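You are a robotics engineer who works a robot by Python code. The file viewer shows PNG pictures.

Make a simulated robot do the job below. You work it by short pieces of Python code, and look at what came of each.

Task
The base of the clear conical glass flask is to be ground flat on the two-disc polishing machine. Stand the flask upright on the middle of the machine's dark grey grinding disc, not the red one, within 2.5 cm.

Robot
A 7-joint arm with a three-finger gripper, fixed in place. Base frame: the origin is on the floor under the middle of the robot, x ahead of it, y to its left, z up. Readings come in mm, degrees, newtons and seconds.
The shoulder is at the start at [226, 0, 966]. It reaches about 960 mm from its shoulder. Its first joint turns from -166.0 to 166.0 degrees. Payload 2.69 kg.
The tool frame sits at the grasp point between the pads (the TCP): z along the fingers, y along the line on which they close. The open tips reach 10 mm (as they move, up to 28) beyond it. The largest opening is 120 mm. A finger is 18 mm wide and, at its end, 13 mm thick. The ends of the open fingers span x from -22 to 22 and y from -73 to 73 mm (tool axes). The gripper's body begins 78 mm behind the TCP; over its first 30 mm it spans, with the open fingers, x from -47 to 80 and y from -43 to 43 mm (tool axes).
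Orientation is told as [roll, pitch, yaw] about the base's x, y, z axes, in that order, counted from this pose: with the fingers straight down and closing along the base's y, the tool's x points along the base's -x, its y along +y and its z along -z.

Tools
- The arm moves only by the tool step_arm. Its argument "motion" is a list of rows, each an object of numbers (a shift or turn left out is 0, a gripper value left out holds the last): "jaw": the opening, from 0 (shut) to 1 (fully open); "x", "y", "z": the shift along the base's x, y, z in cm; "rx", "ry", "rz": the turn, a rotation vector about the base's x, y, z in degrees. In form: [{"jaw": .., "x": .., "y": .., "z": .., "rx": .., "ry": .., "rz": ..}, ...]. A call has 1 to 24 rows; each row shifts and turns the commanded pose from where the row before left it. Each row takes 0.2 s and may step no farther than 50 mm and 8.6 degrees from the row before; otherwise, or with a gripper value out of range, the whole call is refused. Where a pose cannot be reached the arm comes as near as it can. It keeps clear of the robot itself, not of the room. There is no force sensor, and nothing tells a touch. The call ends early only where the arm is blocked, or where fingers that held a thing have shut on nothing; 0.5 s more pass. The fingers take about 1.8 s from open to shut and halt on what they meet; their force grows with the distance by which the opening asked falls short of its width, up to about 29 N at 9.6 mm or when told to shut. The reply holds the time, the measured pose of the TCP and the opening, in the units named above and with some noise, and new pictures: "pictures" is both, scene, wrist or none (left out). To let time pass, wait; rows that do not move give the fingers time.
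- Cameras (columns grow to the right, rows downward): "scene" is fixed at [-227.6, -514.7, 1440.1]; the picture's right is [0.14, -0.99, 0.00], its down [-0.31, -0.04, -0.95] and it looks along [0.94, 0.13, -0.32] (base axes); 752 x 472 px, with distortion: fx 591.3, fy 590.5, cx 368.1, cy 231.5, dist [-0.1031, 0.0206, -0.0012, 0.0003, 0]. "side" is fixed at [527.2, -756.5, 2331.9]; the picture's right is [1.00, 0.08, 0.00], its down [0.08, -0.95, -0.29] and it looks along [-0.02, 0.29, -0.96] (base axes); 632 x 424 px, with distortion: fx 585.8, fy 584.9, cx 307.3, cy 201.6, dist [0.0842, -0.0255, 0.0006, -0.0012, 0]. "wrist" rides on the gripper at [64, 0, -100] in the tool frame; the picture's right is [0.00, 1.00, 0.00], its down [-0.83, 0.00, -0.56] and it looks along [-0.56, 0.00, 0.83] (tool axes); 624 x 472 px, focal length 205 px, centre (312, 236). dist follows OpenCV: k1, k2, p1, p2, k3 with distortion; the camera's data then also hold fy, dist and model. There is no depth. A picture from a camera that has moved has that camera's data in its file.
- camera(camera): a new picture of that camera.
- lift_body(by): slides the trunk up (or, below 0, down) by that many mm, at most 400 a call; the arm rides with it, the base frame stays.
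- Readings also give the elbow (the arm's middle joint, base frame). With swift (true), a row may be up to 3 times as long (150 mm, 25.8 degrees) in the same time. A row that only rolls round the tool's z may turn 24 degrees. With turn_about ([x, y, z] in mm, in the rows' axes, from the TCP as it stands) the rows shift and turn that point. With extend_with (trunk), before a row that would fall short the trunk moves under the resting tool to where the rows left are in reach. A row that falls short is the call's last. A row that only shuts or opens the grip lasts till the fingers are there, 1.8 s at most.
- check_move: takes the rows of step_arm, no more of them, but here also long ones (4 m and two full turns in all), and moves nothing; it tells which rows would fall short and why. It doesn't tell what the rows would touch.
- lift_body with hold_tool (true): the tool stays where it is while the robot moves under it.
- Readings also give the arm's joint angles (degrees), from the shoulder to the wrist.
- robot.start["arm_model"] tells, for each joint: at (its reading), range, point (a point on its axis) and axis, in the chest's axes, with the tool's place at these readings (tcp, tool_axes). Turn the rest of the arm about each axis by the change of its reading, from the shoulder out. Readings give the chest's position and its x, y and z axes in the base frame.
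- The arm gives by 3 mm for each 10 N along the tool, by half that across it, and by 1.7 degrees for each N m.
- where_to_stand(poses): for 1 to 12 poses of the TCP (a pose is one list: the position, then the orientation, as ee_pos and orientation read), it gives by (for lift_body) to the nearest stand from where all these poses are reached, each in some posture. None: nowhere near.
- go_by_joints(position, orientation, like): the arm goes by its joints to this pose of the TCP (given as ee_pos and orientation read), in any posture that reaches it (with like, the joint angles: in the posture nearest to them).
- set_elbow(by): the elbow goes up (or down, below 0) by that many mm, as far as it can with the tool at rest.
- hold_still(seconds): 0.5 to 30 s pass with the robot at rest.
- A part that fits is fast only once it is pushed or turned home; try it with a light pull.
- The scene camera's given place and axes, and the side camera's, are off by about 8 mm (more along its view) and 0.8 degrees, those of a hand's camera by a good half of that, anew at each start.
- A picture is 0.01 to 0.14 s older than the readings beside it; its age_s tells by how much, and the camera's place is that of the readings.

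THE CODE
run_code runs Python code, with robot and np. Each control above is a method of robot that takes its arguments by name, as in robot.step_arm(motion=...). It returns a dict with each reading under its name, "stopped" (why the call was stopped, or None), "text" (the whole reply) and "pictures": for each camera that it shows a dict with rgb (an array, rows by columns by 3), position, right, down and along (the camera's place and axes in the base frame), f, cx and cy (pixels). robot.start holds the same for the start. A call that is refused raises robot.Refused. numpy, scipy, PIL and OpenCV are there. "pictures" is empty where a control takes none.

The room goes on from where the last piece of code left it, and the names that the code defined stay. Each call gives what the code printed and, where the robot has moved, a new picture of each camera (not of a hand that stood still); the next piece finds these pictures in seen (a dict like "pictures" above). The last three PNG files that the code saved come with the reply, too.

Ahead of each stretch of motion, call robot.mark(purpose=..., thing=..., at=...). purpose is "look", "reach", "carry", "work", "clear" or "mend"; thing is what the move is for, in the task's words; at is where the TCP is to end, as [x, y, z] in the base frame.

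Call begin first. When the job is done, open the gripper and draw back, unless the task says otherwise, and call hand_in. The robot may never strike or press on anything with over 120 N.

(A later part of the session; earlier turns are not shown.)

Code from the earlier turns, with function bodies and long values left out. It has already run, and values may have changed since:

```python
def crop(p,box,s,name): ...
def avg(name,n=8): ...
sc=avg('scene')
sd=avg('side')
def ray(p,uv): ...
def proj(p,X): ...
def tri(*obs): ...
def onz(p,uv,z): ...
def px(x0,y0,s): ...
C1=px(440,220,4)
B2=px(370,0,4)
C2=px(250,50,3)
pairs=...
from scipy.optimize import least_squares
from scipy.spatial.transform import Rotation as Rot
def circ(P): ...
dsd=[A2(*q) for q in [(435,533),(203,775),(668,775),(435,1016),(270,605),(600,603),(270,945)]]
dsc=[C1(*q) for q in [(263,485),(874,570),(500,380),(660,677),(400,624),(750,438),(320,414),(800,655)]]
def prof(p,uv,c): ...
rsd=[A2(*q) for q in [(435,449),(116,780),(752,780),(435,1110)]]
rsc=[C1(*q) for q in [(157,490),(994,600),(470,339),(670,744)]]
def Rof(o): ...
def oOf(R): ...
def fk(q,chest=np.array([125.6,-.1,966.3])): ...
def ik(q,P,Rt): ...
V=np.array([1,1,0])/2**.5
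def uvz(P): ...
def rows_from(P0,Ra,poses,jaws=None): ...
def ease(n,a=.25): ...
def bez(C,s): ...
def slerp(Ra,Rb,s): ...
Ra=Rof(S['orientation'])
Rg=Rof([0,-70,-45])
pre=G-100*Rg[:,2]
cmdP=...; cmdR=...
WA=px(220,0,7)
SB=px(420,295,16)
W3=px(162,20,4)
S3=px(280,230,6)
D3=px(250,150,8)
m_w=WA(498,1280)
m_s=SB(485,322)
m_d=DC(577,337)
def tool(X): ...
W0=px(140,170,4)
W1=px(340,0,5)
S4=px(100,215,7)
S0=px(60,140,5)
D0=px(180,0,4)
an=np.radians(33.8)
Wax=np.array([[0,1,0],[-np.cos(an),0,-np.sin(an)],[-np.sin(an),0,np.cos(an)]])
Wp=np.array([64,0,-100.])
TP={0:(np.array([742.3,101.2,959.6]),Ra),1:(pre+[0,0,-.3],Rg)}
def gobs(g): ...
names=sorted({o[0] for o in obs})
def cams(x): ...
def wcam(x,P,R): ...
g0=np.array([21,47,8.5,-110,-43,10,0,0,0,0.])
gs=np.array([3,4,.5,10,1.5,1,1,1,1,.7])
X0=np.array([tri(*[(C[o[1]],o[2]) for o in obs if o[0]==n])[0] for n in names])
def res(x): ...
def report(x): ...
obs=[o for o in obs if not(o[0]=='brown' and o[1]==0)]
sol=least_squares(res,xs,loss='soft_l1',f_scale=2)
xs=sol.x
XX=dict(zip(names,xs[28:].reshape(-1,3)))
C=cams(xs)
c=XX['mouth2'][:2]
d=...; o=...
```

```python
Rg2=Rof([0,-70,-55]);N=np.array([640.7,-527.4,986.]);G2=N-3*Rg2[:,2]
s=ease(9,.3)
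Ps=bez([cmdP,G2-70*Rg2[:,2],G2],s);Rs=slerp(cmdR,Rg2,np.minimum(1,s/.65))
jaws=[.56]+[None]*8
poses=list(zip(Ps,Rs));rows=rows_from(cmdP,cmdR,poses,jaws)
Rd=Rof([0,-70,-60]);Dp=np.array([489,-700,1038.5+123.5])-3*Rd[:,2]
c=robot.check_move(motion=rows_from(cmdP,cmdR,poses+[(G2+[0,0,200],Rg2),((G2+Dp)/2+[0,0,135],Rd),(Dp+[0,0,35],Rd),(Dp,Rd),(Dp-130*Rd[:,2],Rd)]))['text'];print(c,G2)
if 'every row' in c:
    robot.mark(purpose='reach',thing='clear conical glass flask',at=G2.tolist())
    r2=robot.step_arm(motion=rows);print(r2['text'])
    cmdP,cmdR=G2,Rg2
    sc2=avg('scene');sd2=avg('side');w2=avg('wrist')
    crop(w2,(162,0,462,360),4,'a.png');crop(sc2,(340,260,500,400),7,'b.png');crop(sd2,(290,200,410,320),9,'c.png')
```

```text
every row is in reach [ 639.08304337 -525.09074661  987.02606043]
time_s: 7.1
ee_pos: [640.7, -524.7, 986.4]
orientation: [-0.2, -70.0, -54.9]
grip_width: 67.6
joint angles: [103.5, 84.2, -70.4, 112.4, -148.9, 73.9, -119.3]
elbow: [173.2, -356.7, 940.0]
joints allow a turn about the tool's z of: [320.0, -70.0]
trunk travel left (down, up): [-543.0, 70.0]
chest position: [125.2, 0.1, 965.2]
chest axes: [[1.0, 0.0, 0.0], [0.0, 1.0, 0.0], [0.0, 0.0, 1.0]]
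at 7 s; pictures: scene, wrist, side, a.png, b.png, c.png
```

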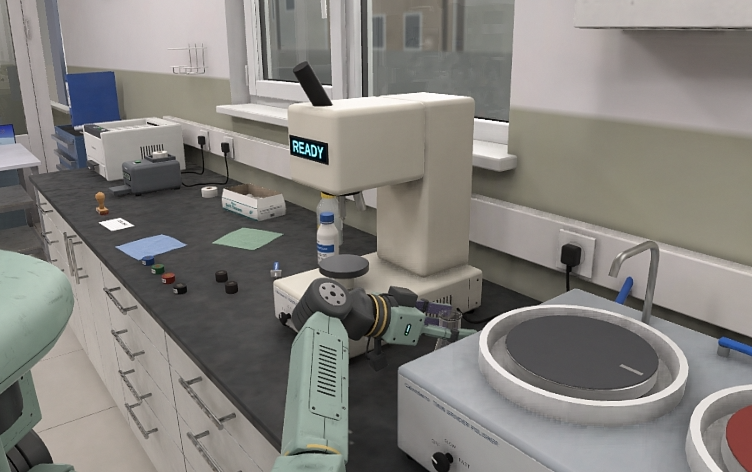

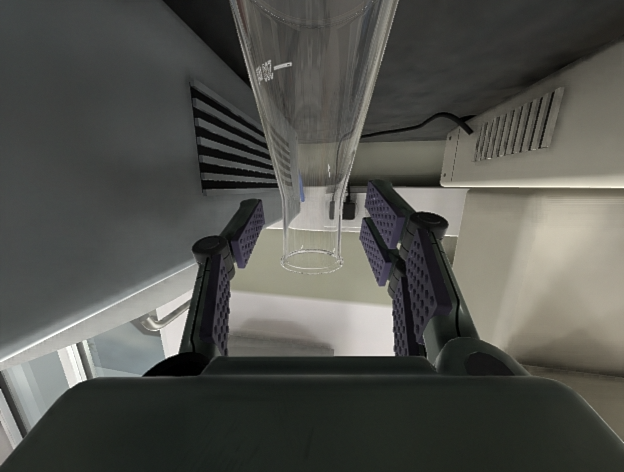

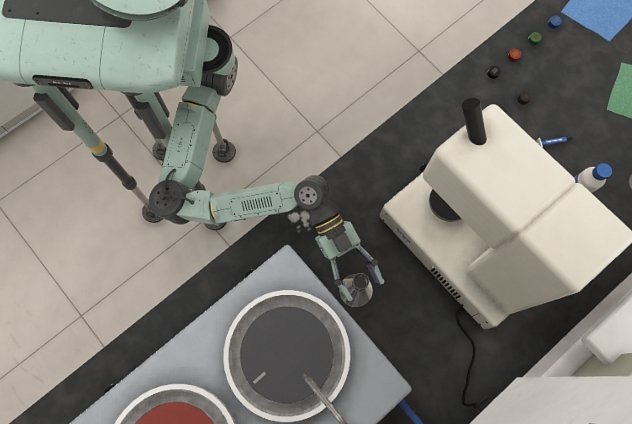

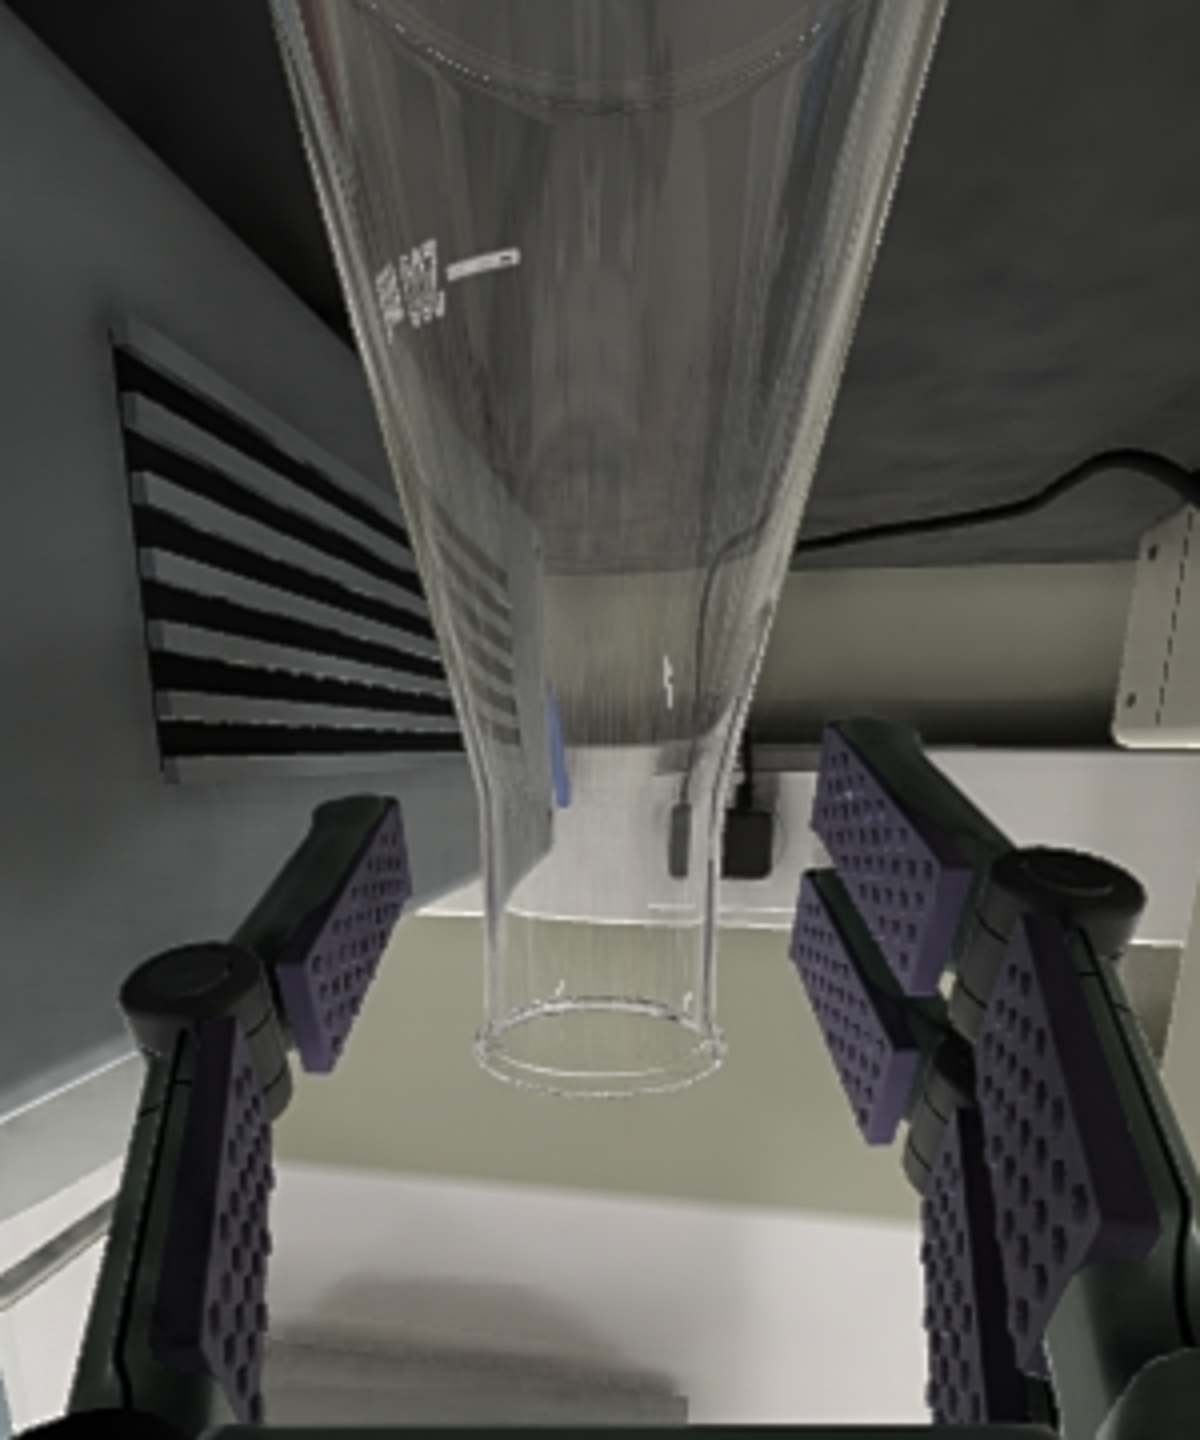

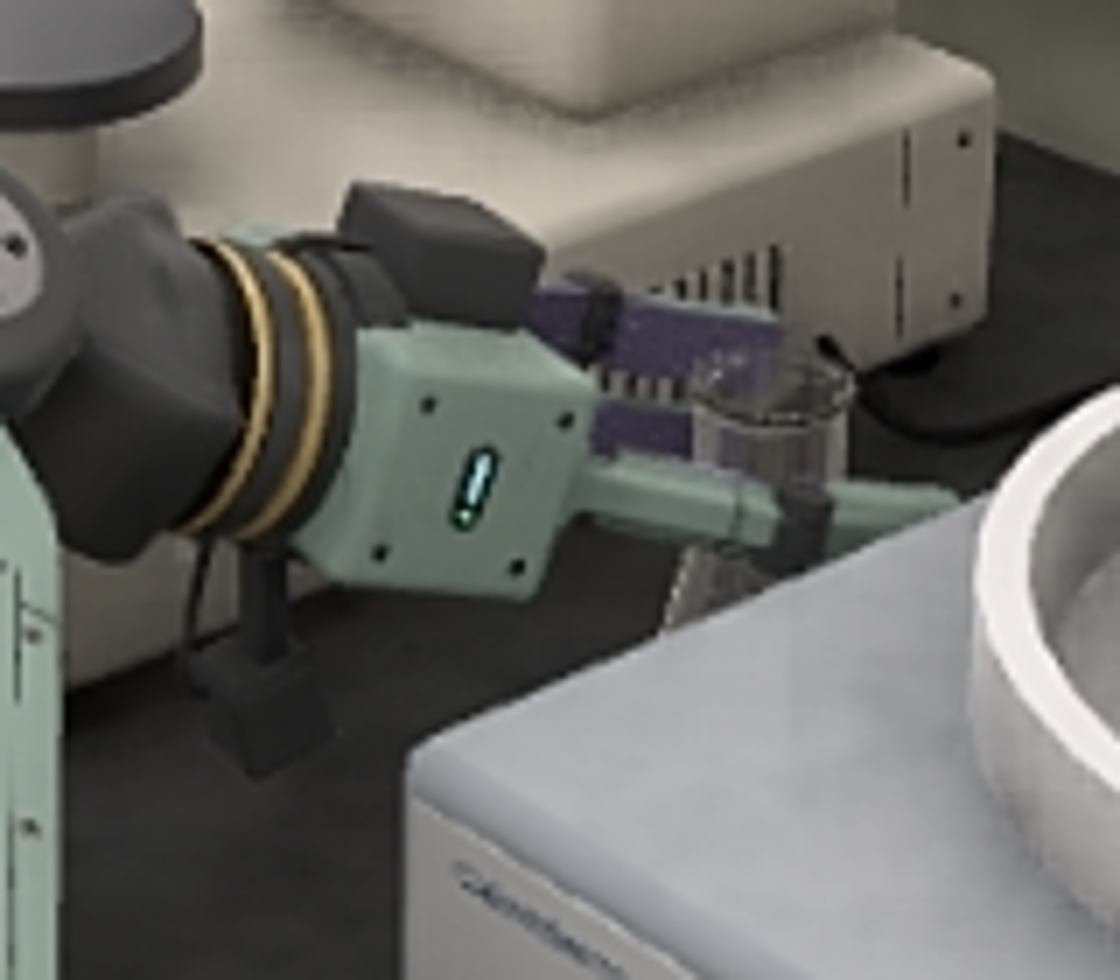

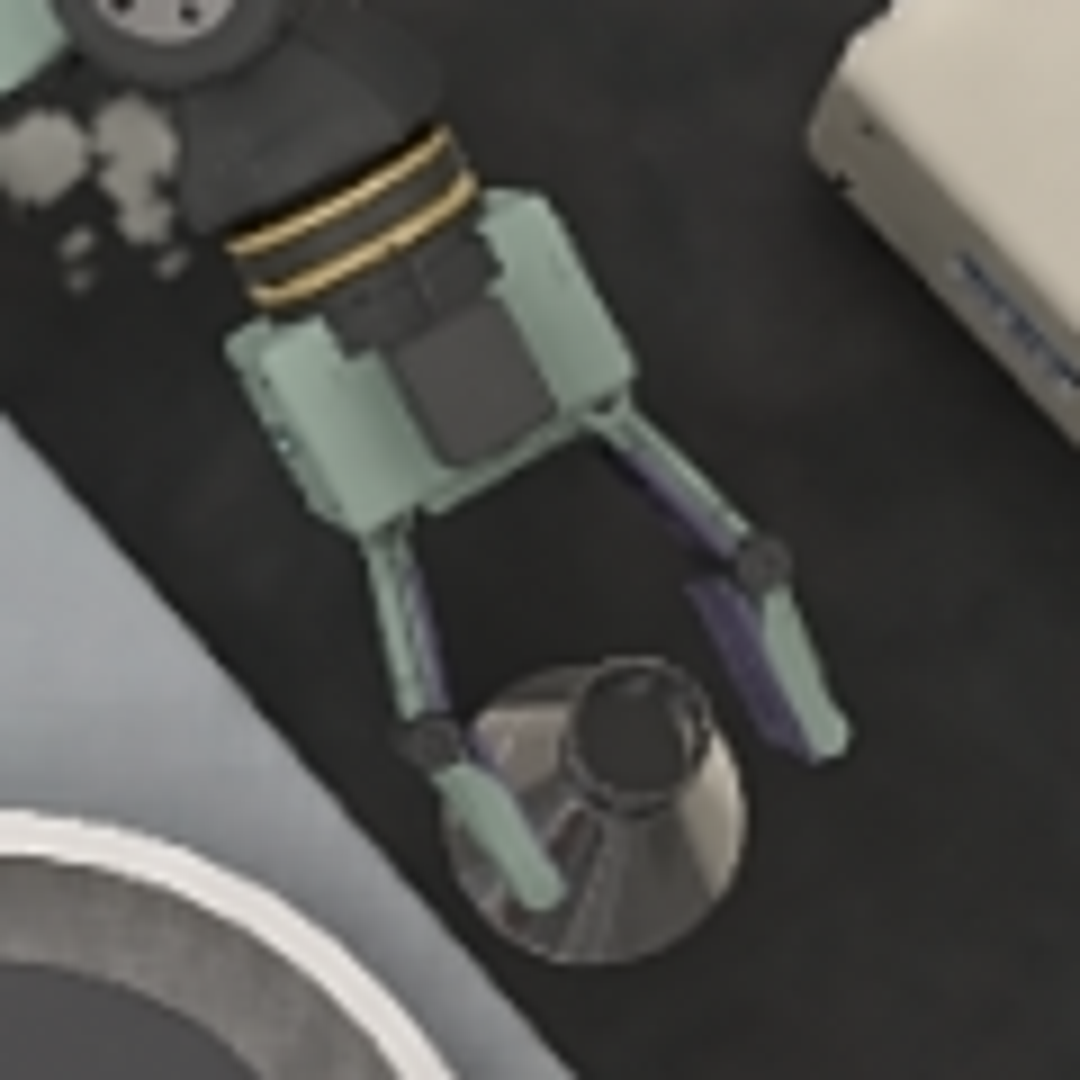

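```python
W5=px(162,0,4)
cw=wcam(xs,cmdP,cmdR);o,d=ray(cw,W5(601,1047));X=o+d*((XX['mouth2']-o)@d);print(X,cmdR.T@(X-cmdP))
G3=cmdP-1.5*cmdR[:,1]
robot.mark(purpose='reach',thing='clear conical glass flask',at=G3.tolist())
r3=robot.step_arm(motion=rows_from(cmdP,cmdR,[(G3,cmdR)],[.2])+[{'jaw':.2},{},{}]);print(r3['text'])
cmdP=G3
sc3=avg('scene');sd3=avg('side');w3=avg('wrist')
crop(w3,(162,0,462,360),4,'a.png');crop(sc3,(340,260,500,400),7,'b.png');crop(sd3,(290,200,410,320),9,'c.png')
```

```text
[ 639.55572231 -527.27472017 1006.30764219] [-18.82336398  -0.86547985  -4.65880612]
time_s: 8.0
ee_pos: [638.6, -524.3, 985.6]
orientation: [-0.3, -70.0, -54.8]
grip_width: 35.9
joint angles: [103.8, 84.1, -70.4, 112.7, -148.8, 73.9, -119.4]
elbow: [172.2, -355.9, 938.7]
joints allow a turn about the tool's z of: [320.0, -70.0]
trunk travel left (down, up): [-543.0, 70.0]
chest position: [125.2, 0.1, 965.2]
chest axes: [[1.0, 0.0, 0.0], [0.0, 1.0, 0.0], [0.0, 0.0, 1.0]]
at 8 s; pictures: scene, wrist, side, a.png, b.png, c.png
```

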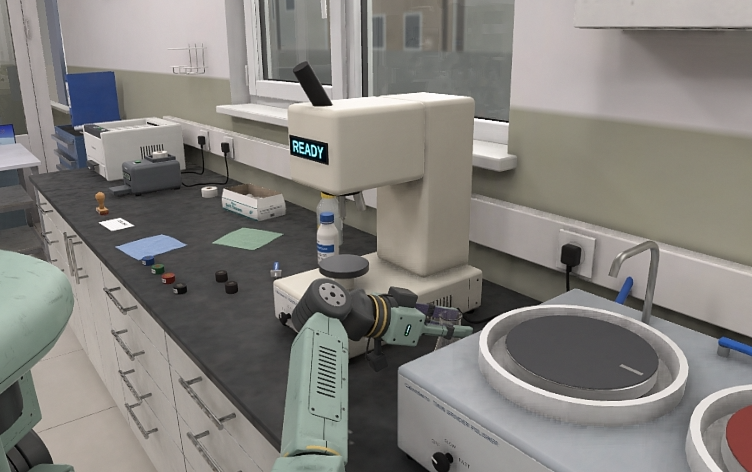

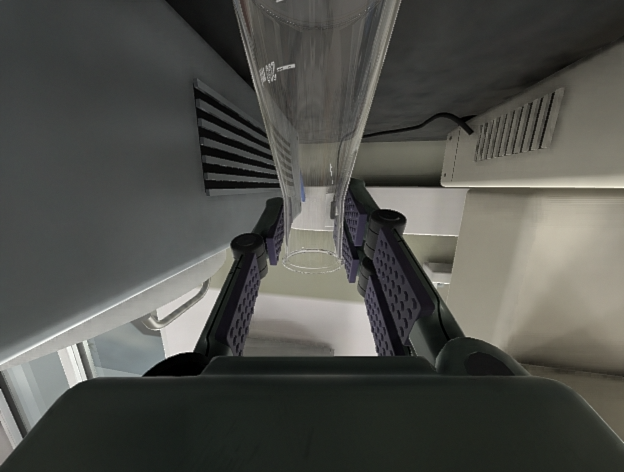

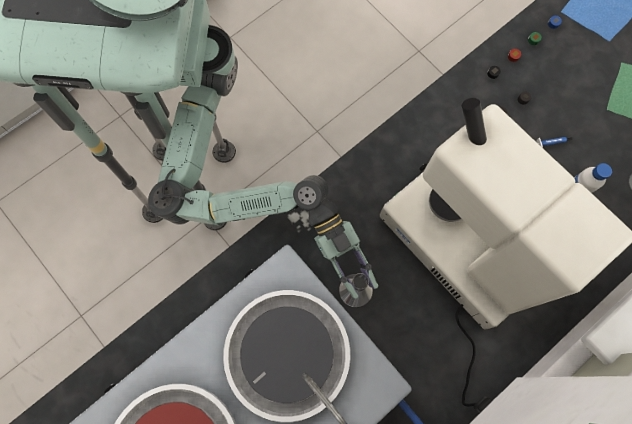

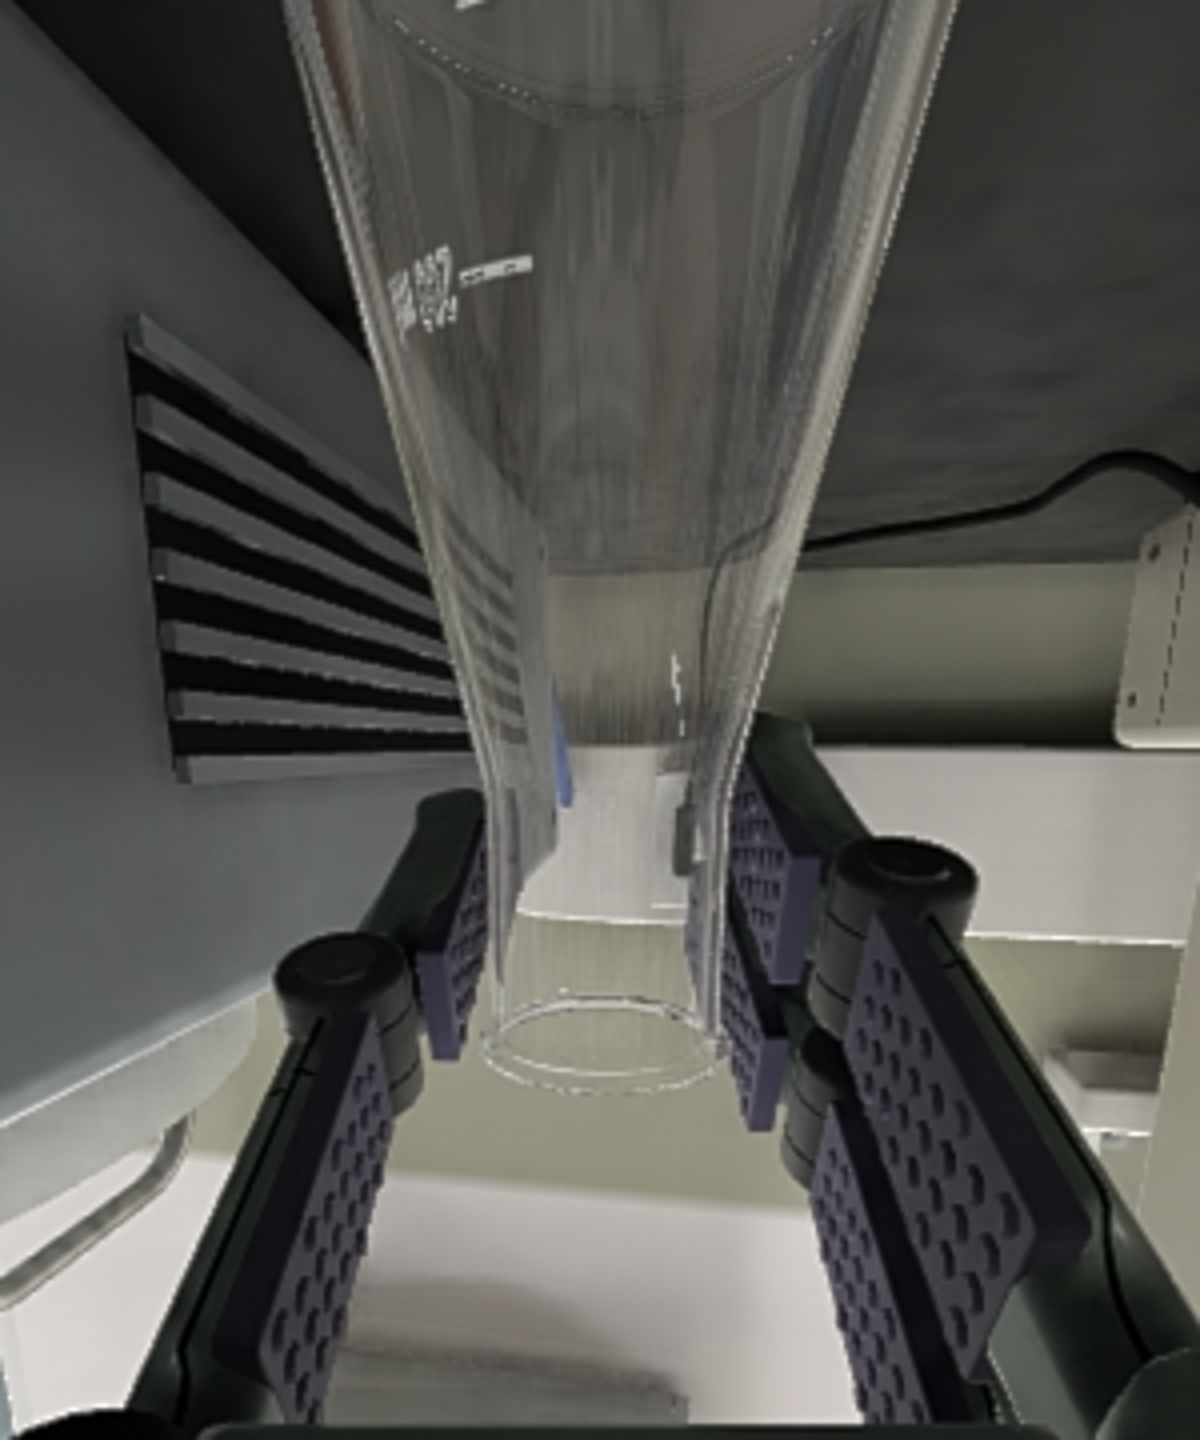

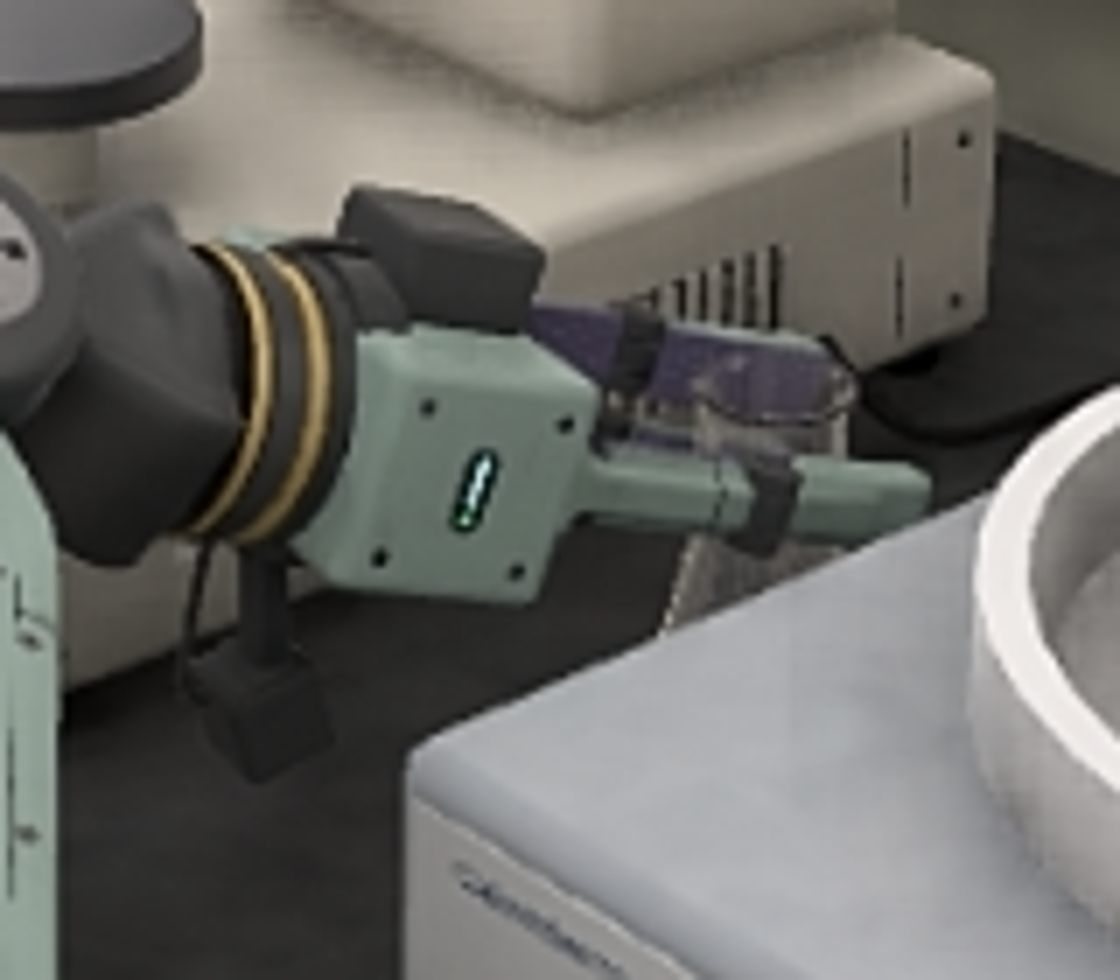

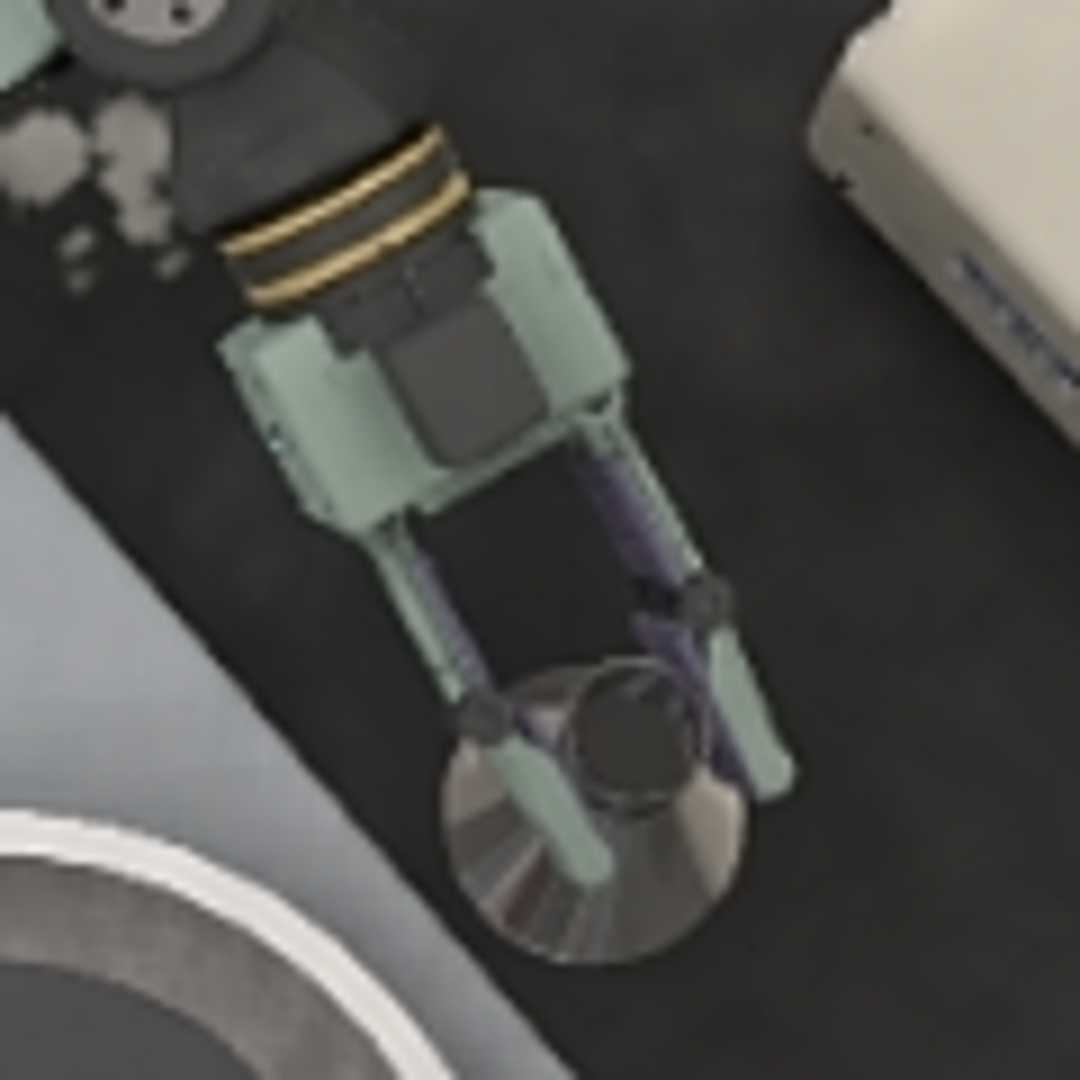

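```python
H=Dp+[0,0,22]
top=cmdP[2]+222
dirh=(H-cmdP)*[1,1,0];dirh/=np.linalg.norm(dirh)
a1=cmdP+[0,0,160];c1=np.r_[cmdP[:2],top];b1=c1+70*dirh;c2=np.r_[H[:2],top];a2=c2-70*dirh
t=np.linspace(0,1,60)
poly=np.vstack([bez([cmdP,a1],t),bez([a1,c1,b1],t)[1:],bez([b1,a2],t)[1:],bez([a2,c2,H],t)[1:]])
L=np.r_[0,np.cumsum(np.linalg.norm(np.diff(poly,axis=0),axis=1))];s=ease(22,.25)
Ps=np.array([np.interp(s*L[-1],L,poly[:,k]) for k in range(3)]).T
Rs=slerp(cmdR,Rd,np.clip((s-.35)/.55,0,1))
rows=rows_from(cmdP,cmdR,list(zip(Ps,Rs)))
print(np.array([uvz(p) for p in Ps]).T)
c=robot.check_move(motion=rows)['text'];print(c)
if 'every row' in c:
    robot.mark(purpose='carry',thing='clear conical glass flask',at=Dp.tolist())
    r4=robot.step_arm(motion=rows);print(r4['text'],H)
    cmdP,cmdR=H,Rd
    sc4=avg('scene');sd4=avg('side');w4=avg('wrist')
    crop(w4,(0,0,624,360),3,'a.png');crop(sc4,(490,180,700,410),6,'b.png');crop(sd4,(225,280,355,420),8,'c.png')
```

```text
[[ 823.  823.  823.  823.  823.  823.  823.  823.  823.  823.  824.  826.
   828.  830.  831.  833.  835.  836.  837.  838.  838.  838.]
 [  79.   79.   79.   79.   79.   79.   79.   79.   79.   73.   57.   32.
     6.  -20.  -46.  -73.  -99. -120. -136. -145. -148. -148.]
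 [ 989.  997. 1009. 1025. 1047. 1073. 1099. 1126. 1152. 1178. 1197. 1207.
  1209. 1209. 1209. 1209. 1208. 1206. 1201. 1194. 1187. 1185.]]
every row is in reach
time_s: 12.8
ee_pos: [488.3, -696.1, 1182.5]
orientation: [-0.4, -70.1, -59.8]
grip_width: 35.9
joint angles: [107.0, 97.1, -50.5, 77.5, -124.6, 67.4, -153.4]
elbow: [146.1, -345.8, 1032.8]
joints allow a turn about the tool's z of: [350.0, -20.0]
trunk travel left (down, up): [-543.0, 70.0]
chest position: [126.1, 0.0, 966.2]
chest axes: [[1.0, 0.0, -0.0001], [0.0, 1.0, 0.0001], [0.0001, -0.0001, 1.0]] [ 487.59046107 -697.55860696 1185.02606043]
at 13 s; pictures: scene, wrist, side, a.png, b.png, c.png
```

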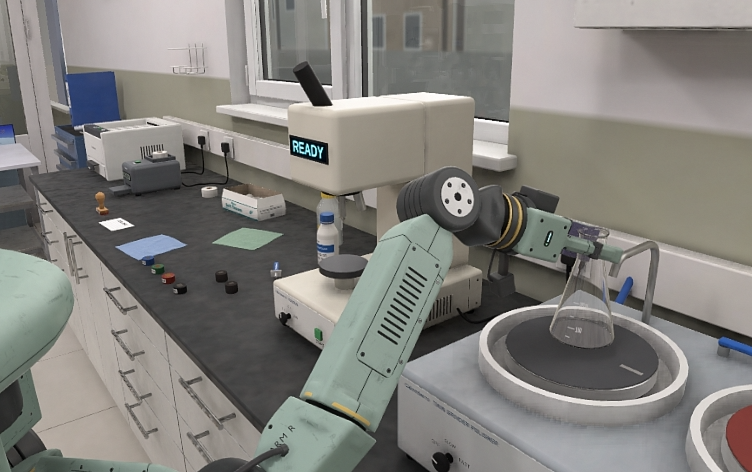

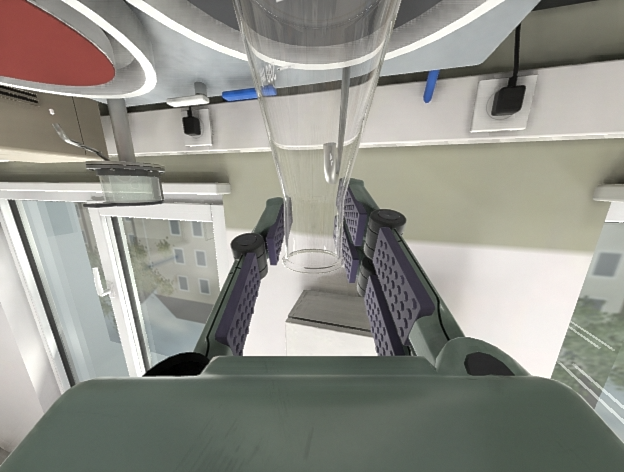

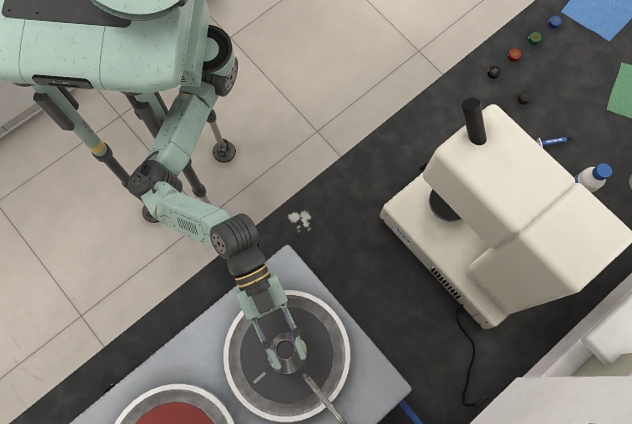

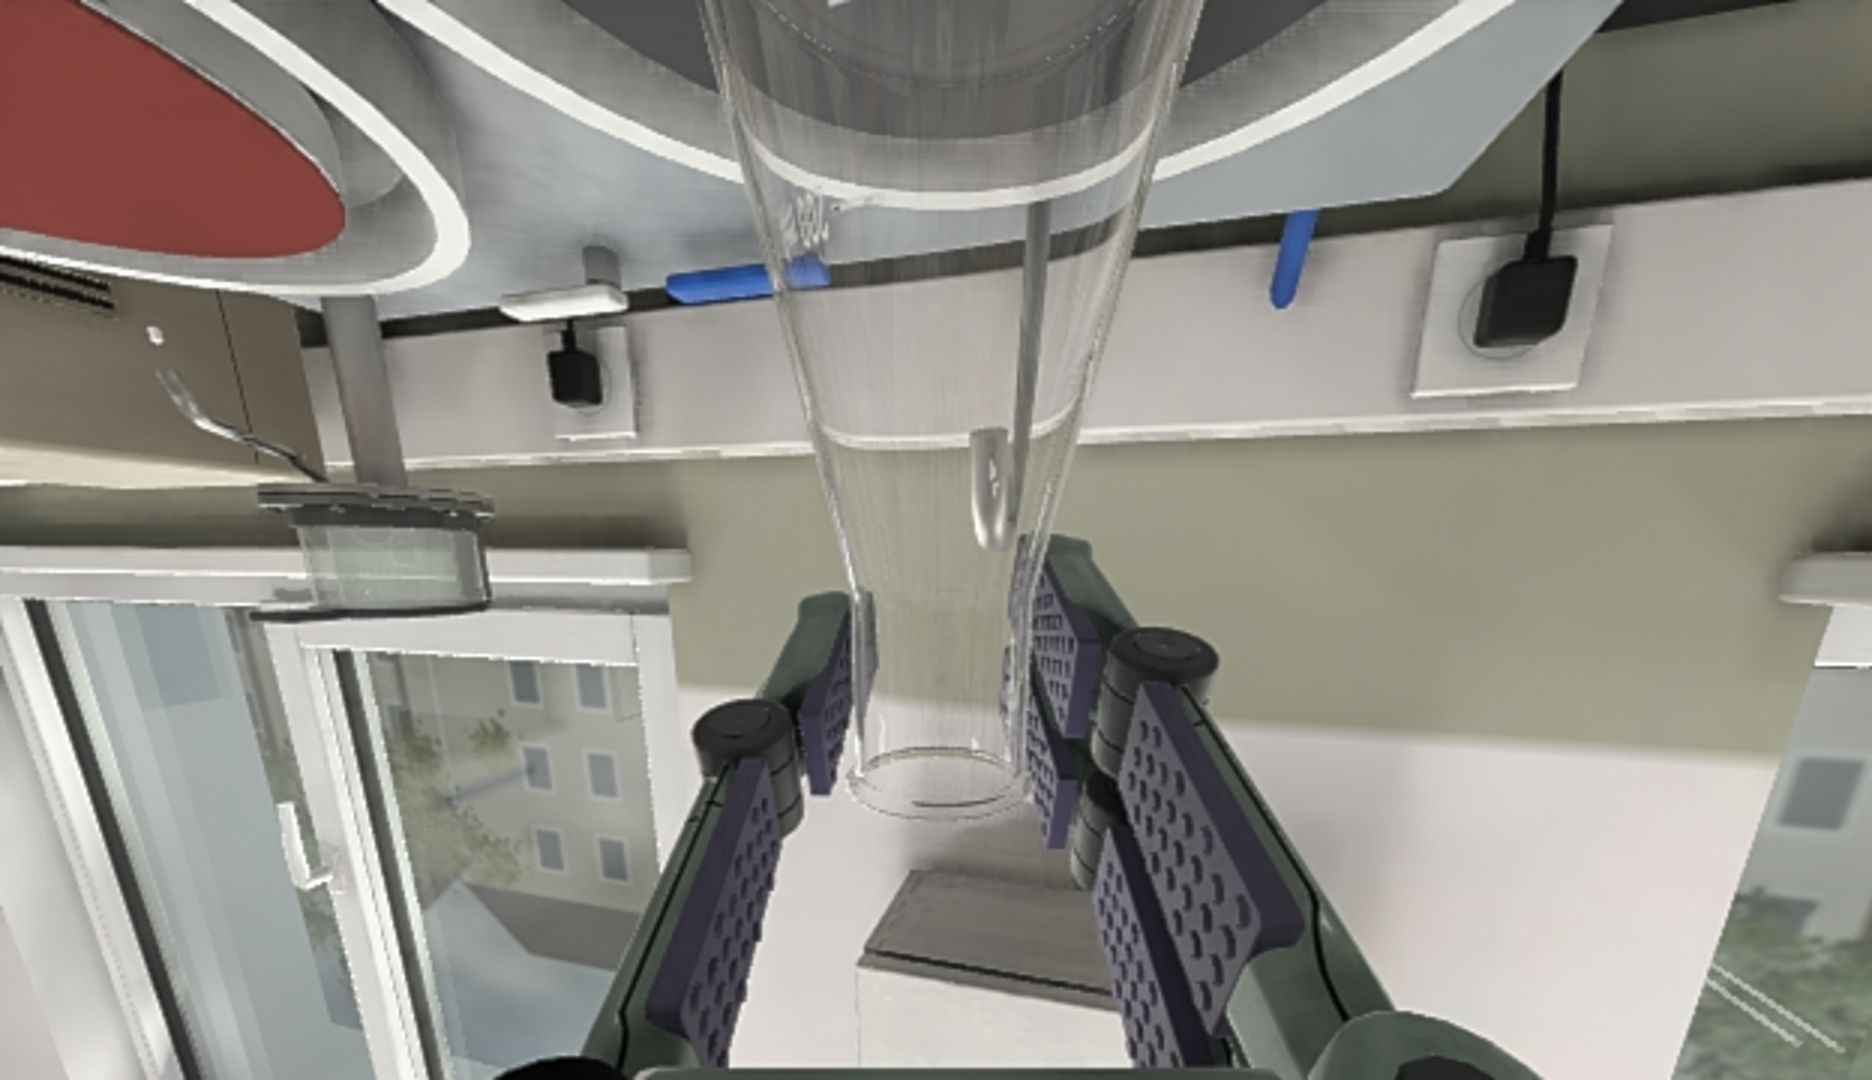

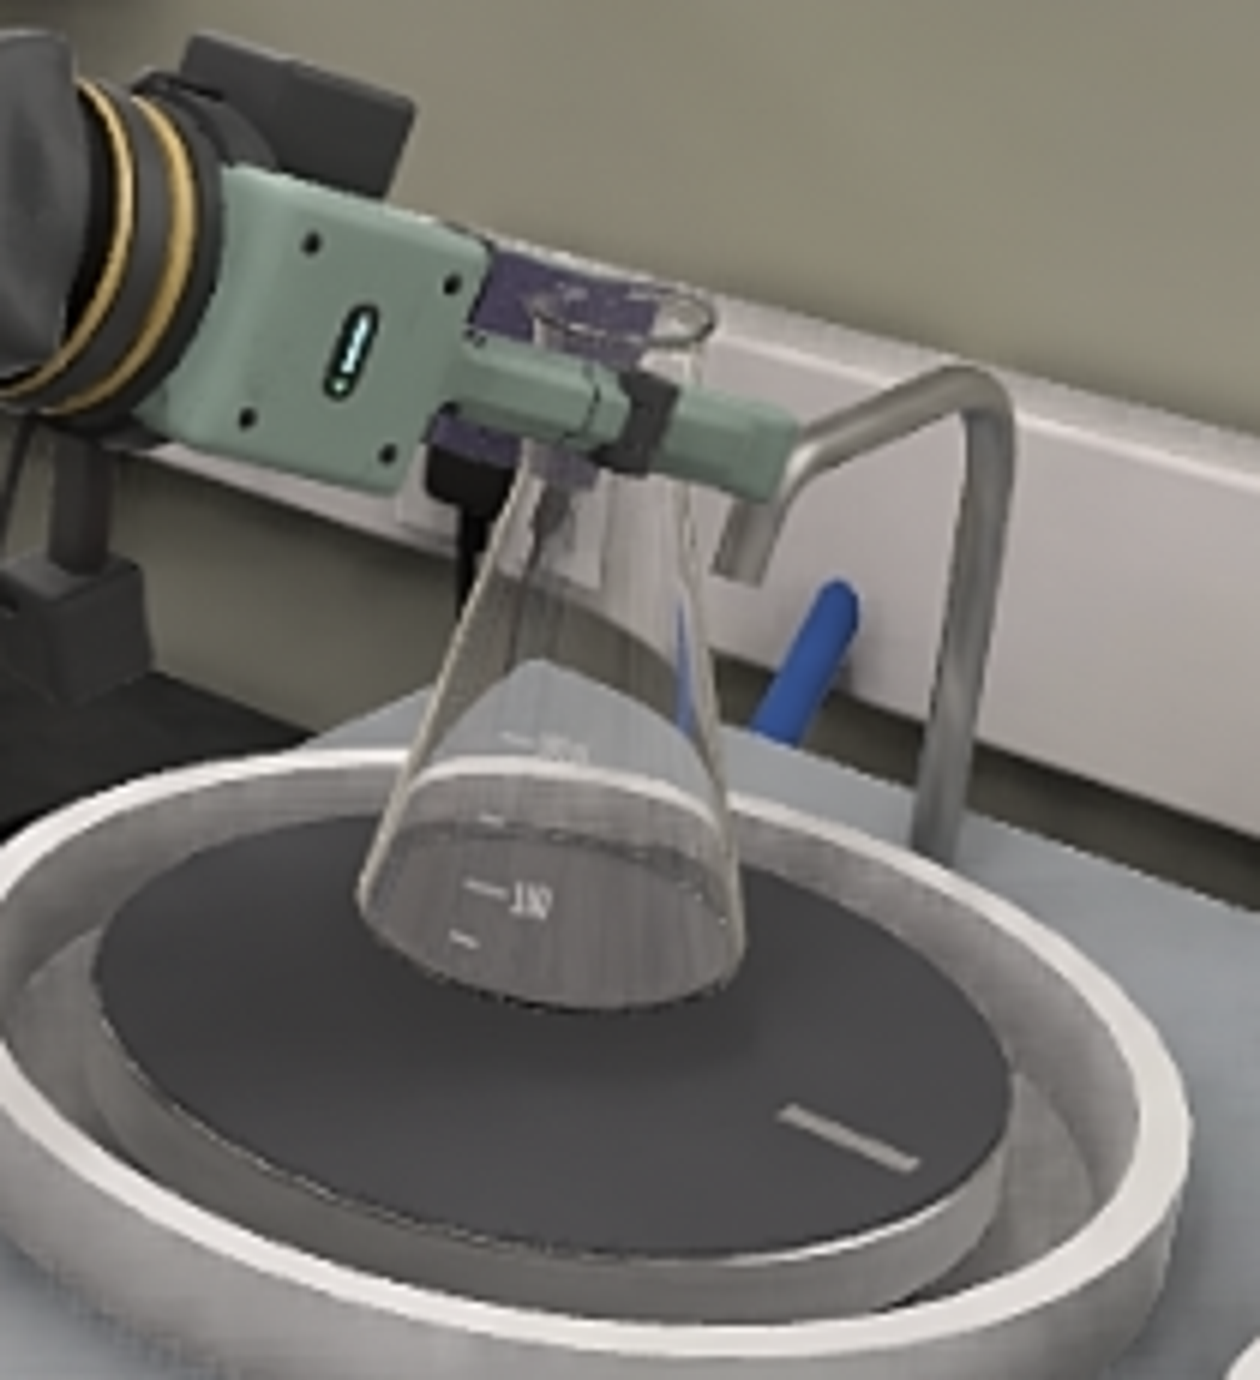

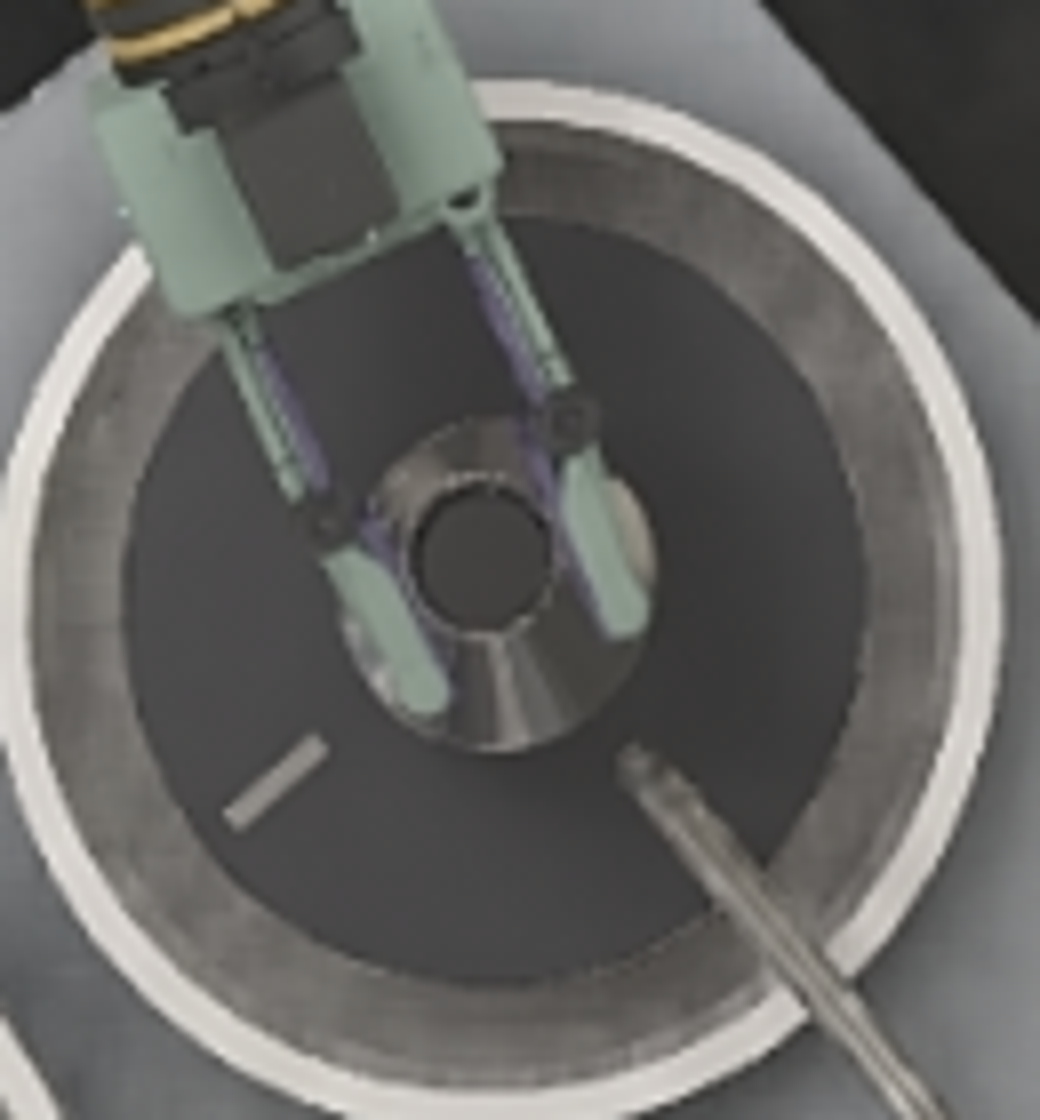

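```python
S6=px(490,180,6);D6=px(225,280,8);W6=px(0,0,3)
bs=[S6(*q) for q in [(359,905),(385,950),(470,992),(590,1010),(690,997),(743,955)]]
bd=[D6(*q) for q in [(495,753),(659,570),(490,416),(375,478),(345,640),(400,720),(600,716)]]
for z in (1054,1056,1058,1060,1062):print(z,circ([onz(C['sd'],q,z) for q in bd])[:2],circ([onz(C['sc'],q,z) for q in bs])[:2])
print('mouth',tri((C['sc'],S6(622,312)),(C['sd'],D6(482,556))))
cw=wcam(xs,np.array(r4['ee_pos']),Rof(r4['orientation']))
dw=[W6(*q) for q in [(597,2),(660,48),(715,80),(950,137),(1200,76),(1270,42),(1335,2)]]
for z in (1034,1036,1038,1040,1042):print(z,np.round([np.linalg.norm(onz(cw,q,z)[:2]-[489,-700.2]) for q in dw],1))
print(tri((C['sc'],S6(352,350)),(C['sd'],D6(123,211)))[0],np.array(r4['ee_pos'])+Rof(r4['orientation'])@[0,-43.3,-110])
```

```text
1054 (array([ 489.8, -699.5]), np.float64(42.5)) (array([ 501.3, -702.1]), np.float64(42.0))
1056 (array([ 489.9, -699.6]), np.float64(42.4)) (array([ 497.4, -701.1]), np.float64(41.8))
1058 (array([ 489.9, -699.7]), np.float64(42.4)) (array([ 493.6, -700.1]), np.float64(41.6))
1060 (array([ 490. , -699.7]), np.float64(42.3)) (array([ 489.7, -699.1]), np.float64(41.4))
1062 (array([ 490.1, -699.8]), np.float64(42.2)) (array([ 485.8, -698.1]), np.float64(41.1))
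mouth (array([ 489.89097243, -700.04305751, 1201.58532378]), [array([-0. , -0.1, -0. ]), array([0. , 0.1, 0. ])])
1034 [ 95.5  97.   98.2 100.3 102.1 103.7 104.6]
1036 [ 92.8  94.1  95.1  96.8  99.  100.8 101.9]
1038 [90.2 91.2 91.9 93.2 96.  98.  99.3]
1040 [87.6 88.3 88.8 89.7 92.9 95.1 96.7]
1042 [85.  85.5 85.8 86.1 89.9 92.4 94.1]
[ 399.77318693 -629.55406634 1221.56625547] [ 399.37160821 -627.85705604 1220.04373094]
at 13 s; pictures: none, as the robot has not moved
```

```python
E=cmdP+[-.5,0,-22.5]
s=np.array([.14,.38,.62,.79,.9,.96,1])
rows=rows_from(cmdP,cmdR,[(cmdP+(E-cmdP)*k,cmdR) for k in s])
robot.mark(purpose='carry',thing='clear conical glass flask',at=E.tolist())
r5=robot.step_arm(motion=rows);print(r5['text'],E)
cmdP=E
sc5=avg('scene');sd5=avg('side');w5=avg('wrist')
crop(w5,(0,0,624,360),3,'a.png');crop(sc5,(490,180,700,410),6,'b.png');crop(sd5,(225,280,355,420),8,'c.png')
```

```text
time_s: 14.2
ee_pos: [486.3, -695.6, 1164.2]
orientation: [-0.8, -70.0, -59.3]
grip_width: 35.9
joint angles: [108.2, 95.0, -51.6, 80.5, -125.8, 66.6, -152.1]
elbow: [140.8, -344.9, 1020.6]
joints allow a turn about the tool's z of: [350.0, -30.0]
trunk travel left (down, up): [-543.0, 70.0]
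chest position: [125.9, 0.3, 966.3]
chest axes: [[1.0, 0.0, 0.0002], [0.0, 1.0, -0.0003], [-0.0002, 0.0003, 1.0]] [ 487.09046107 -697.55860696 1162.52606043]
at 14 s; pictures: scene, wrist, side, a.png, b.png, c.png
```

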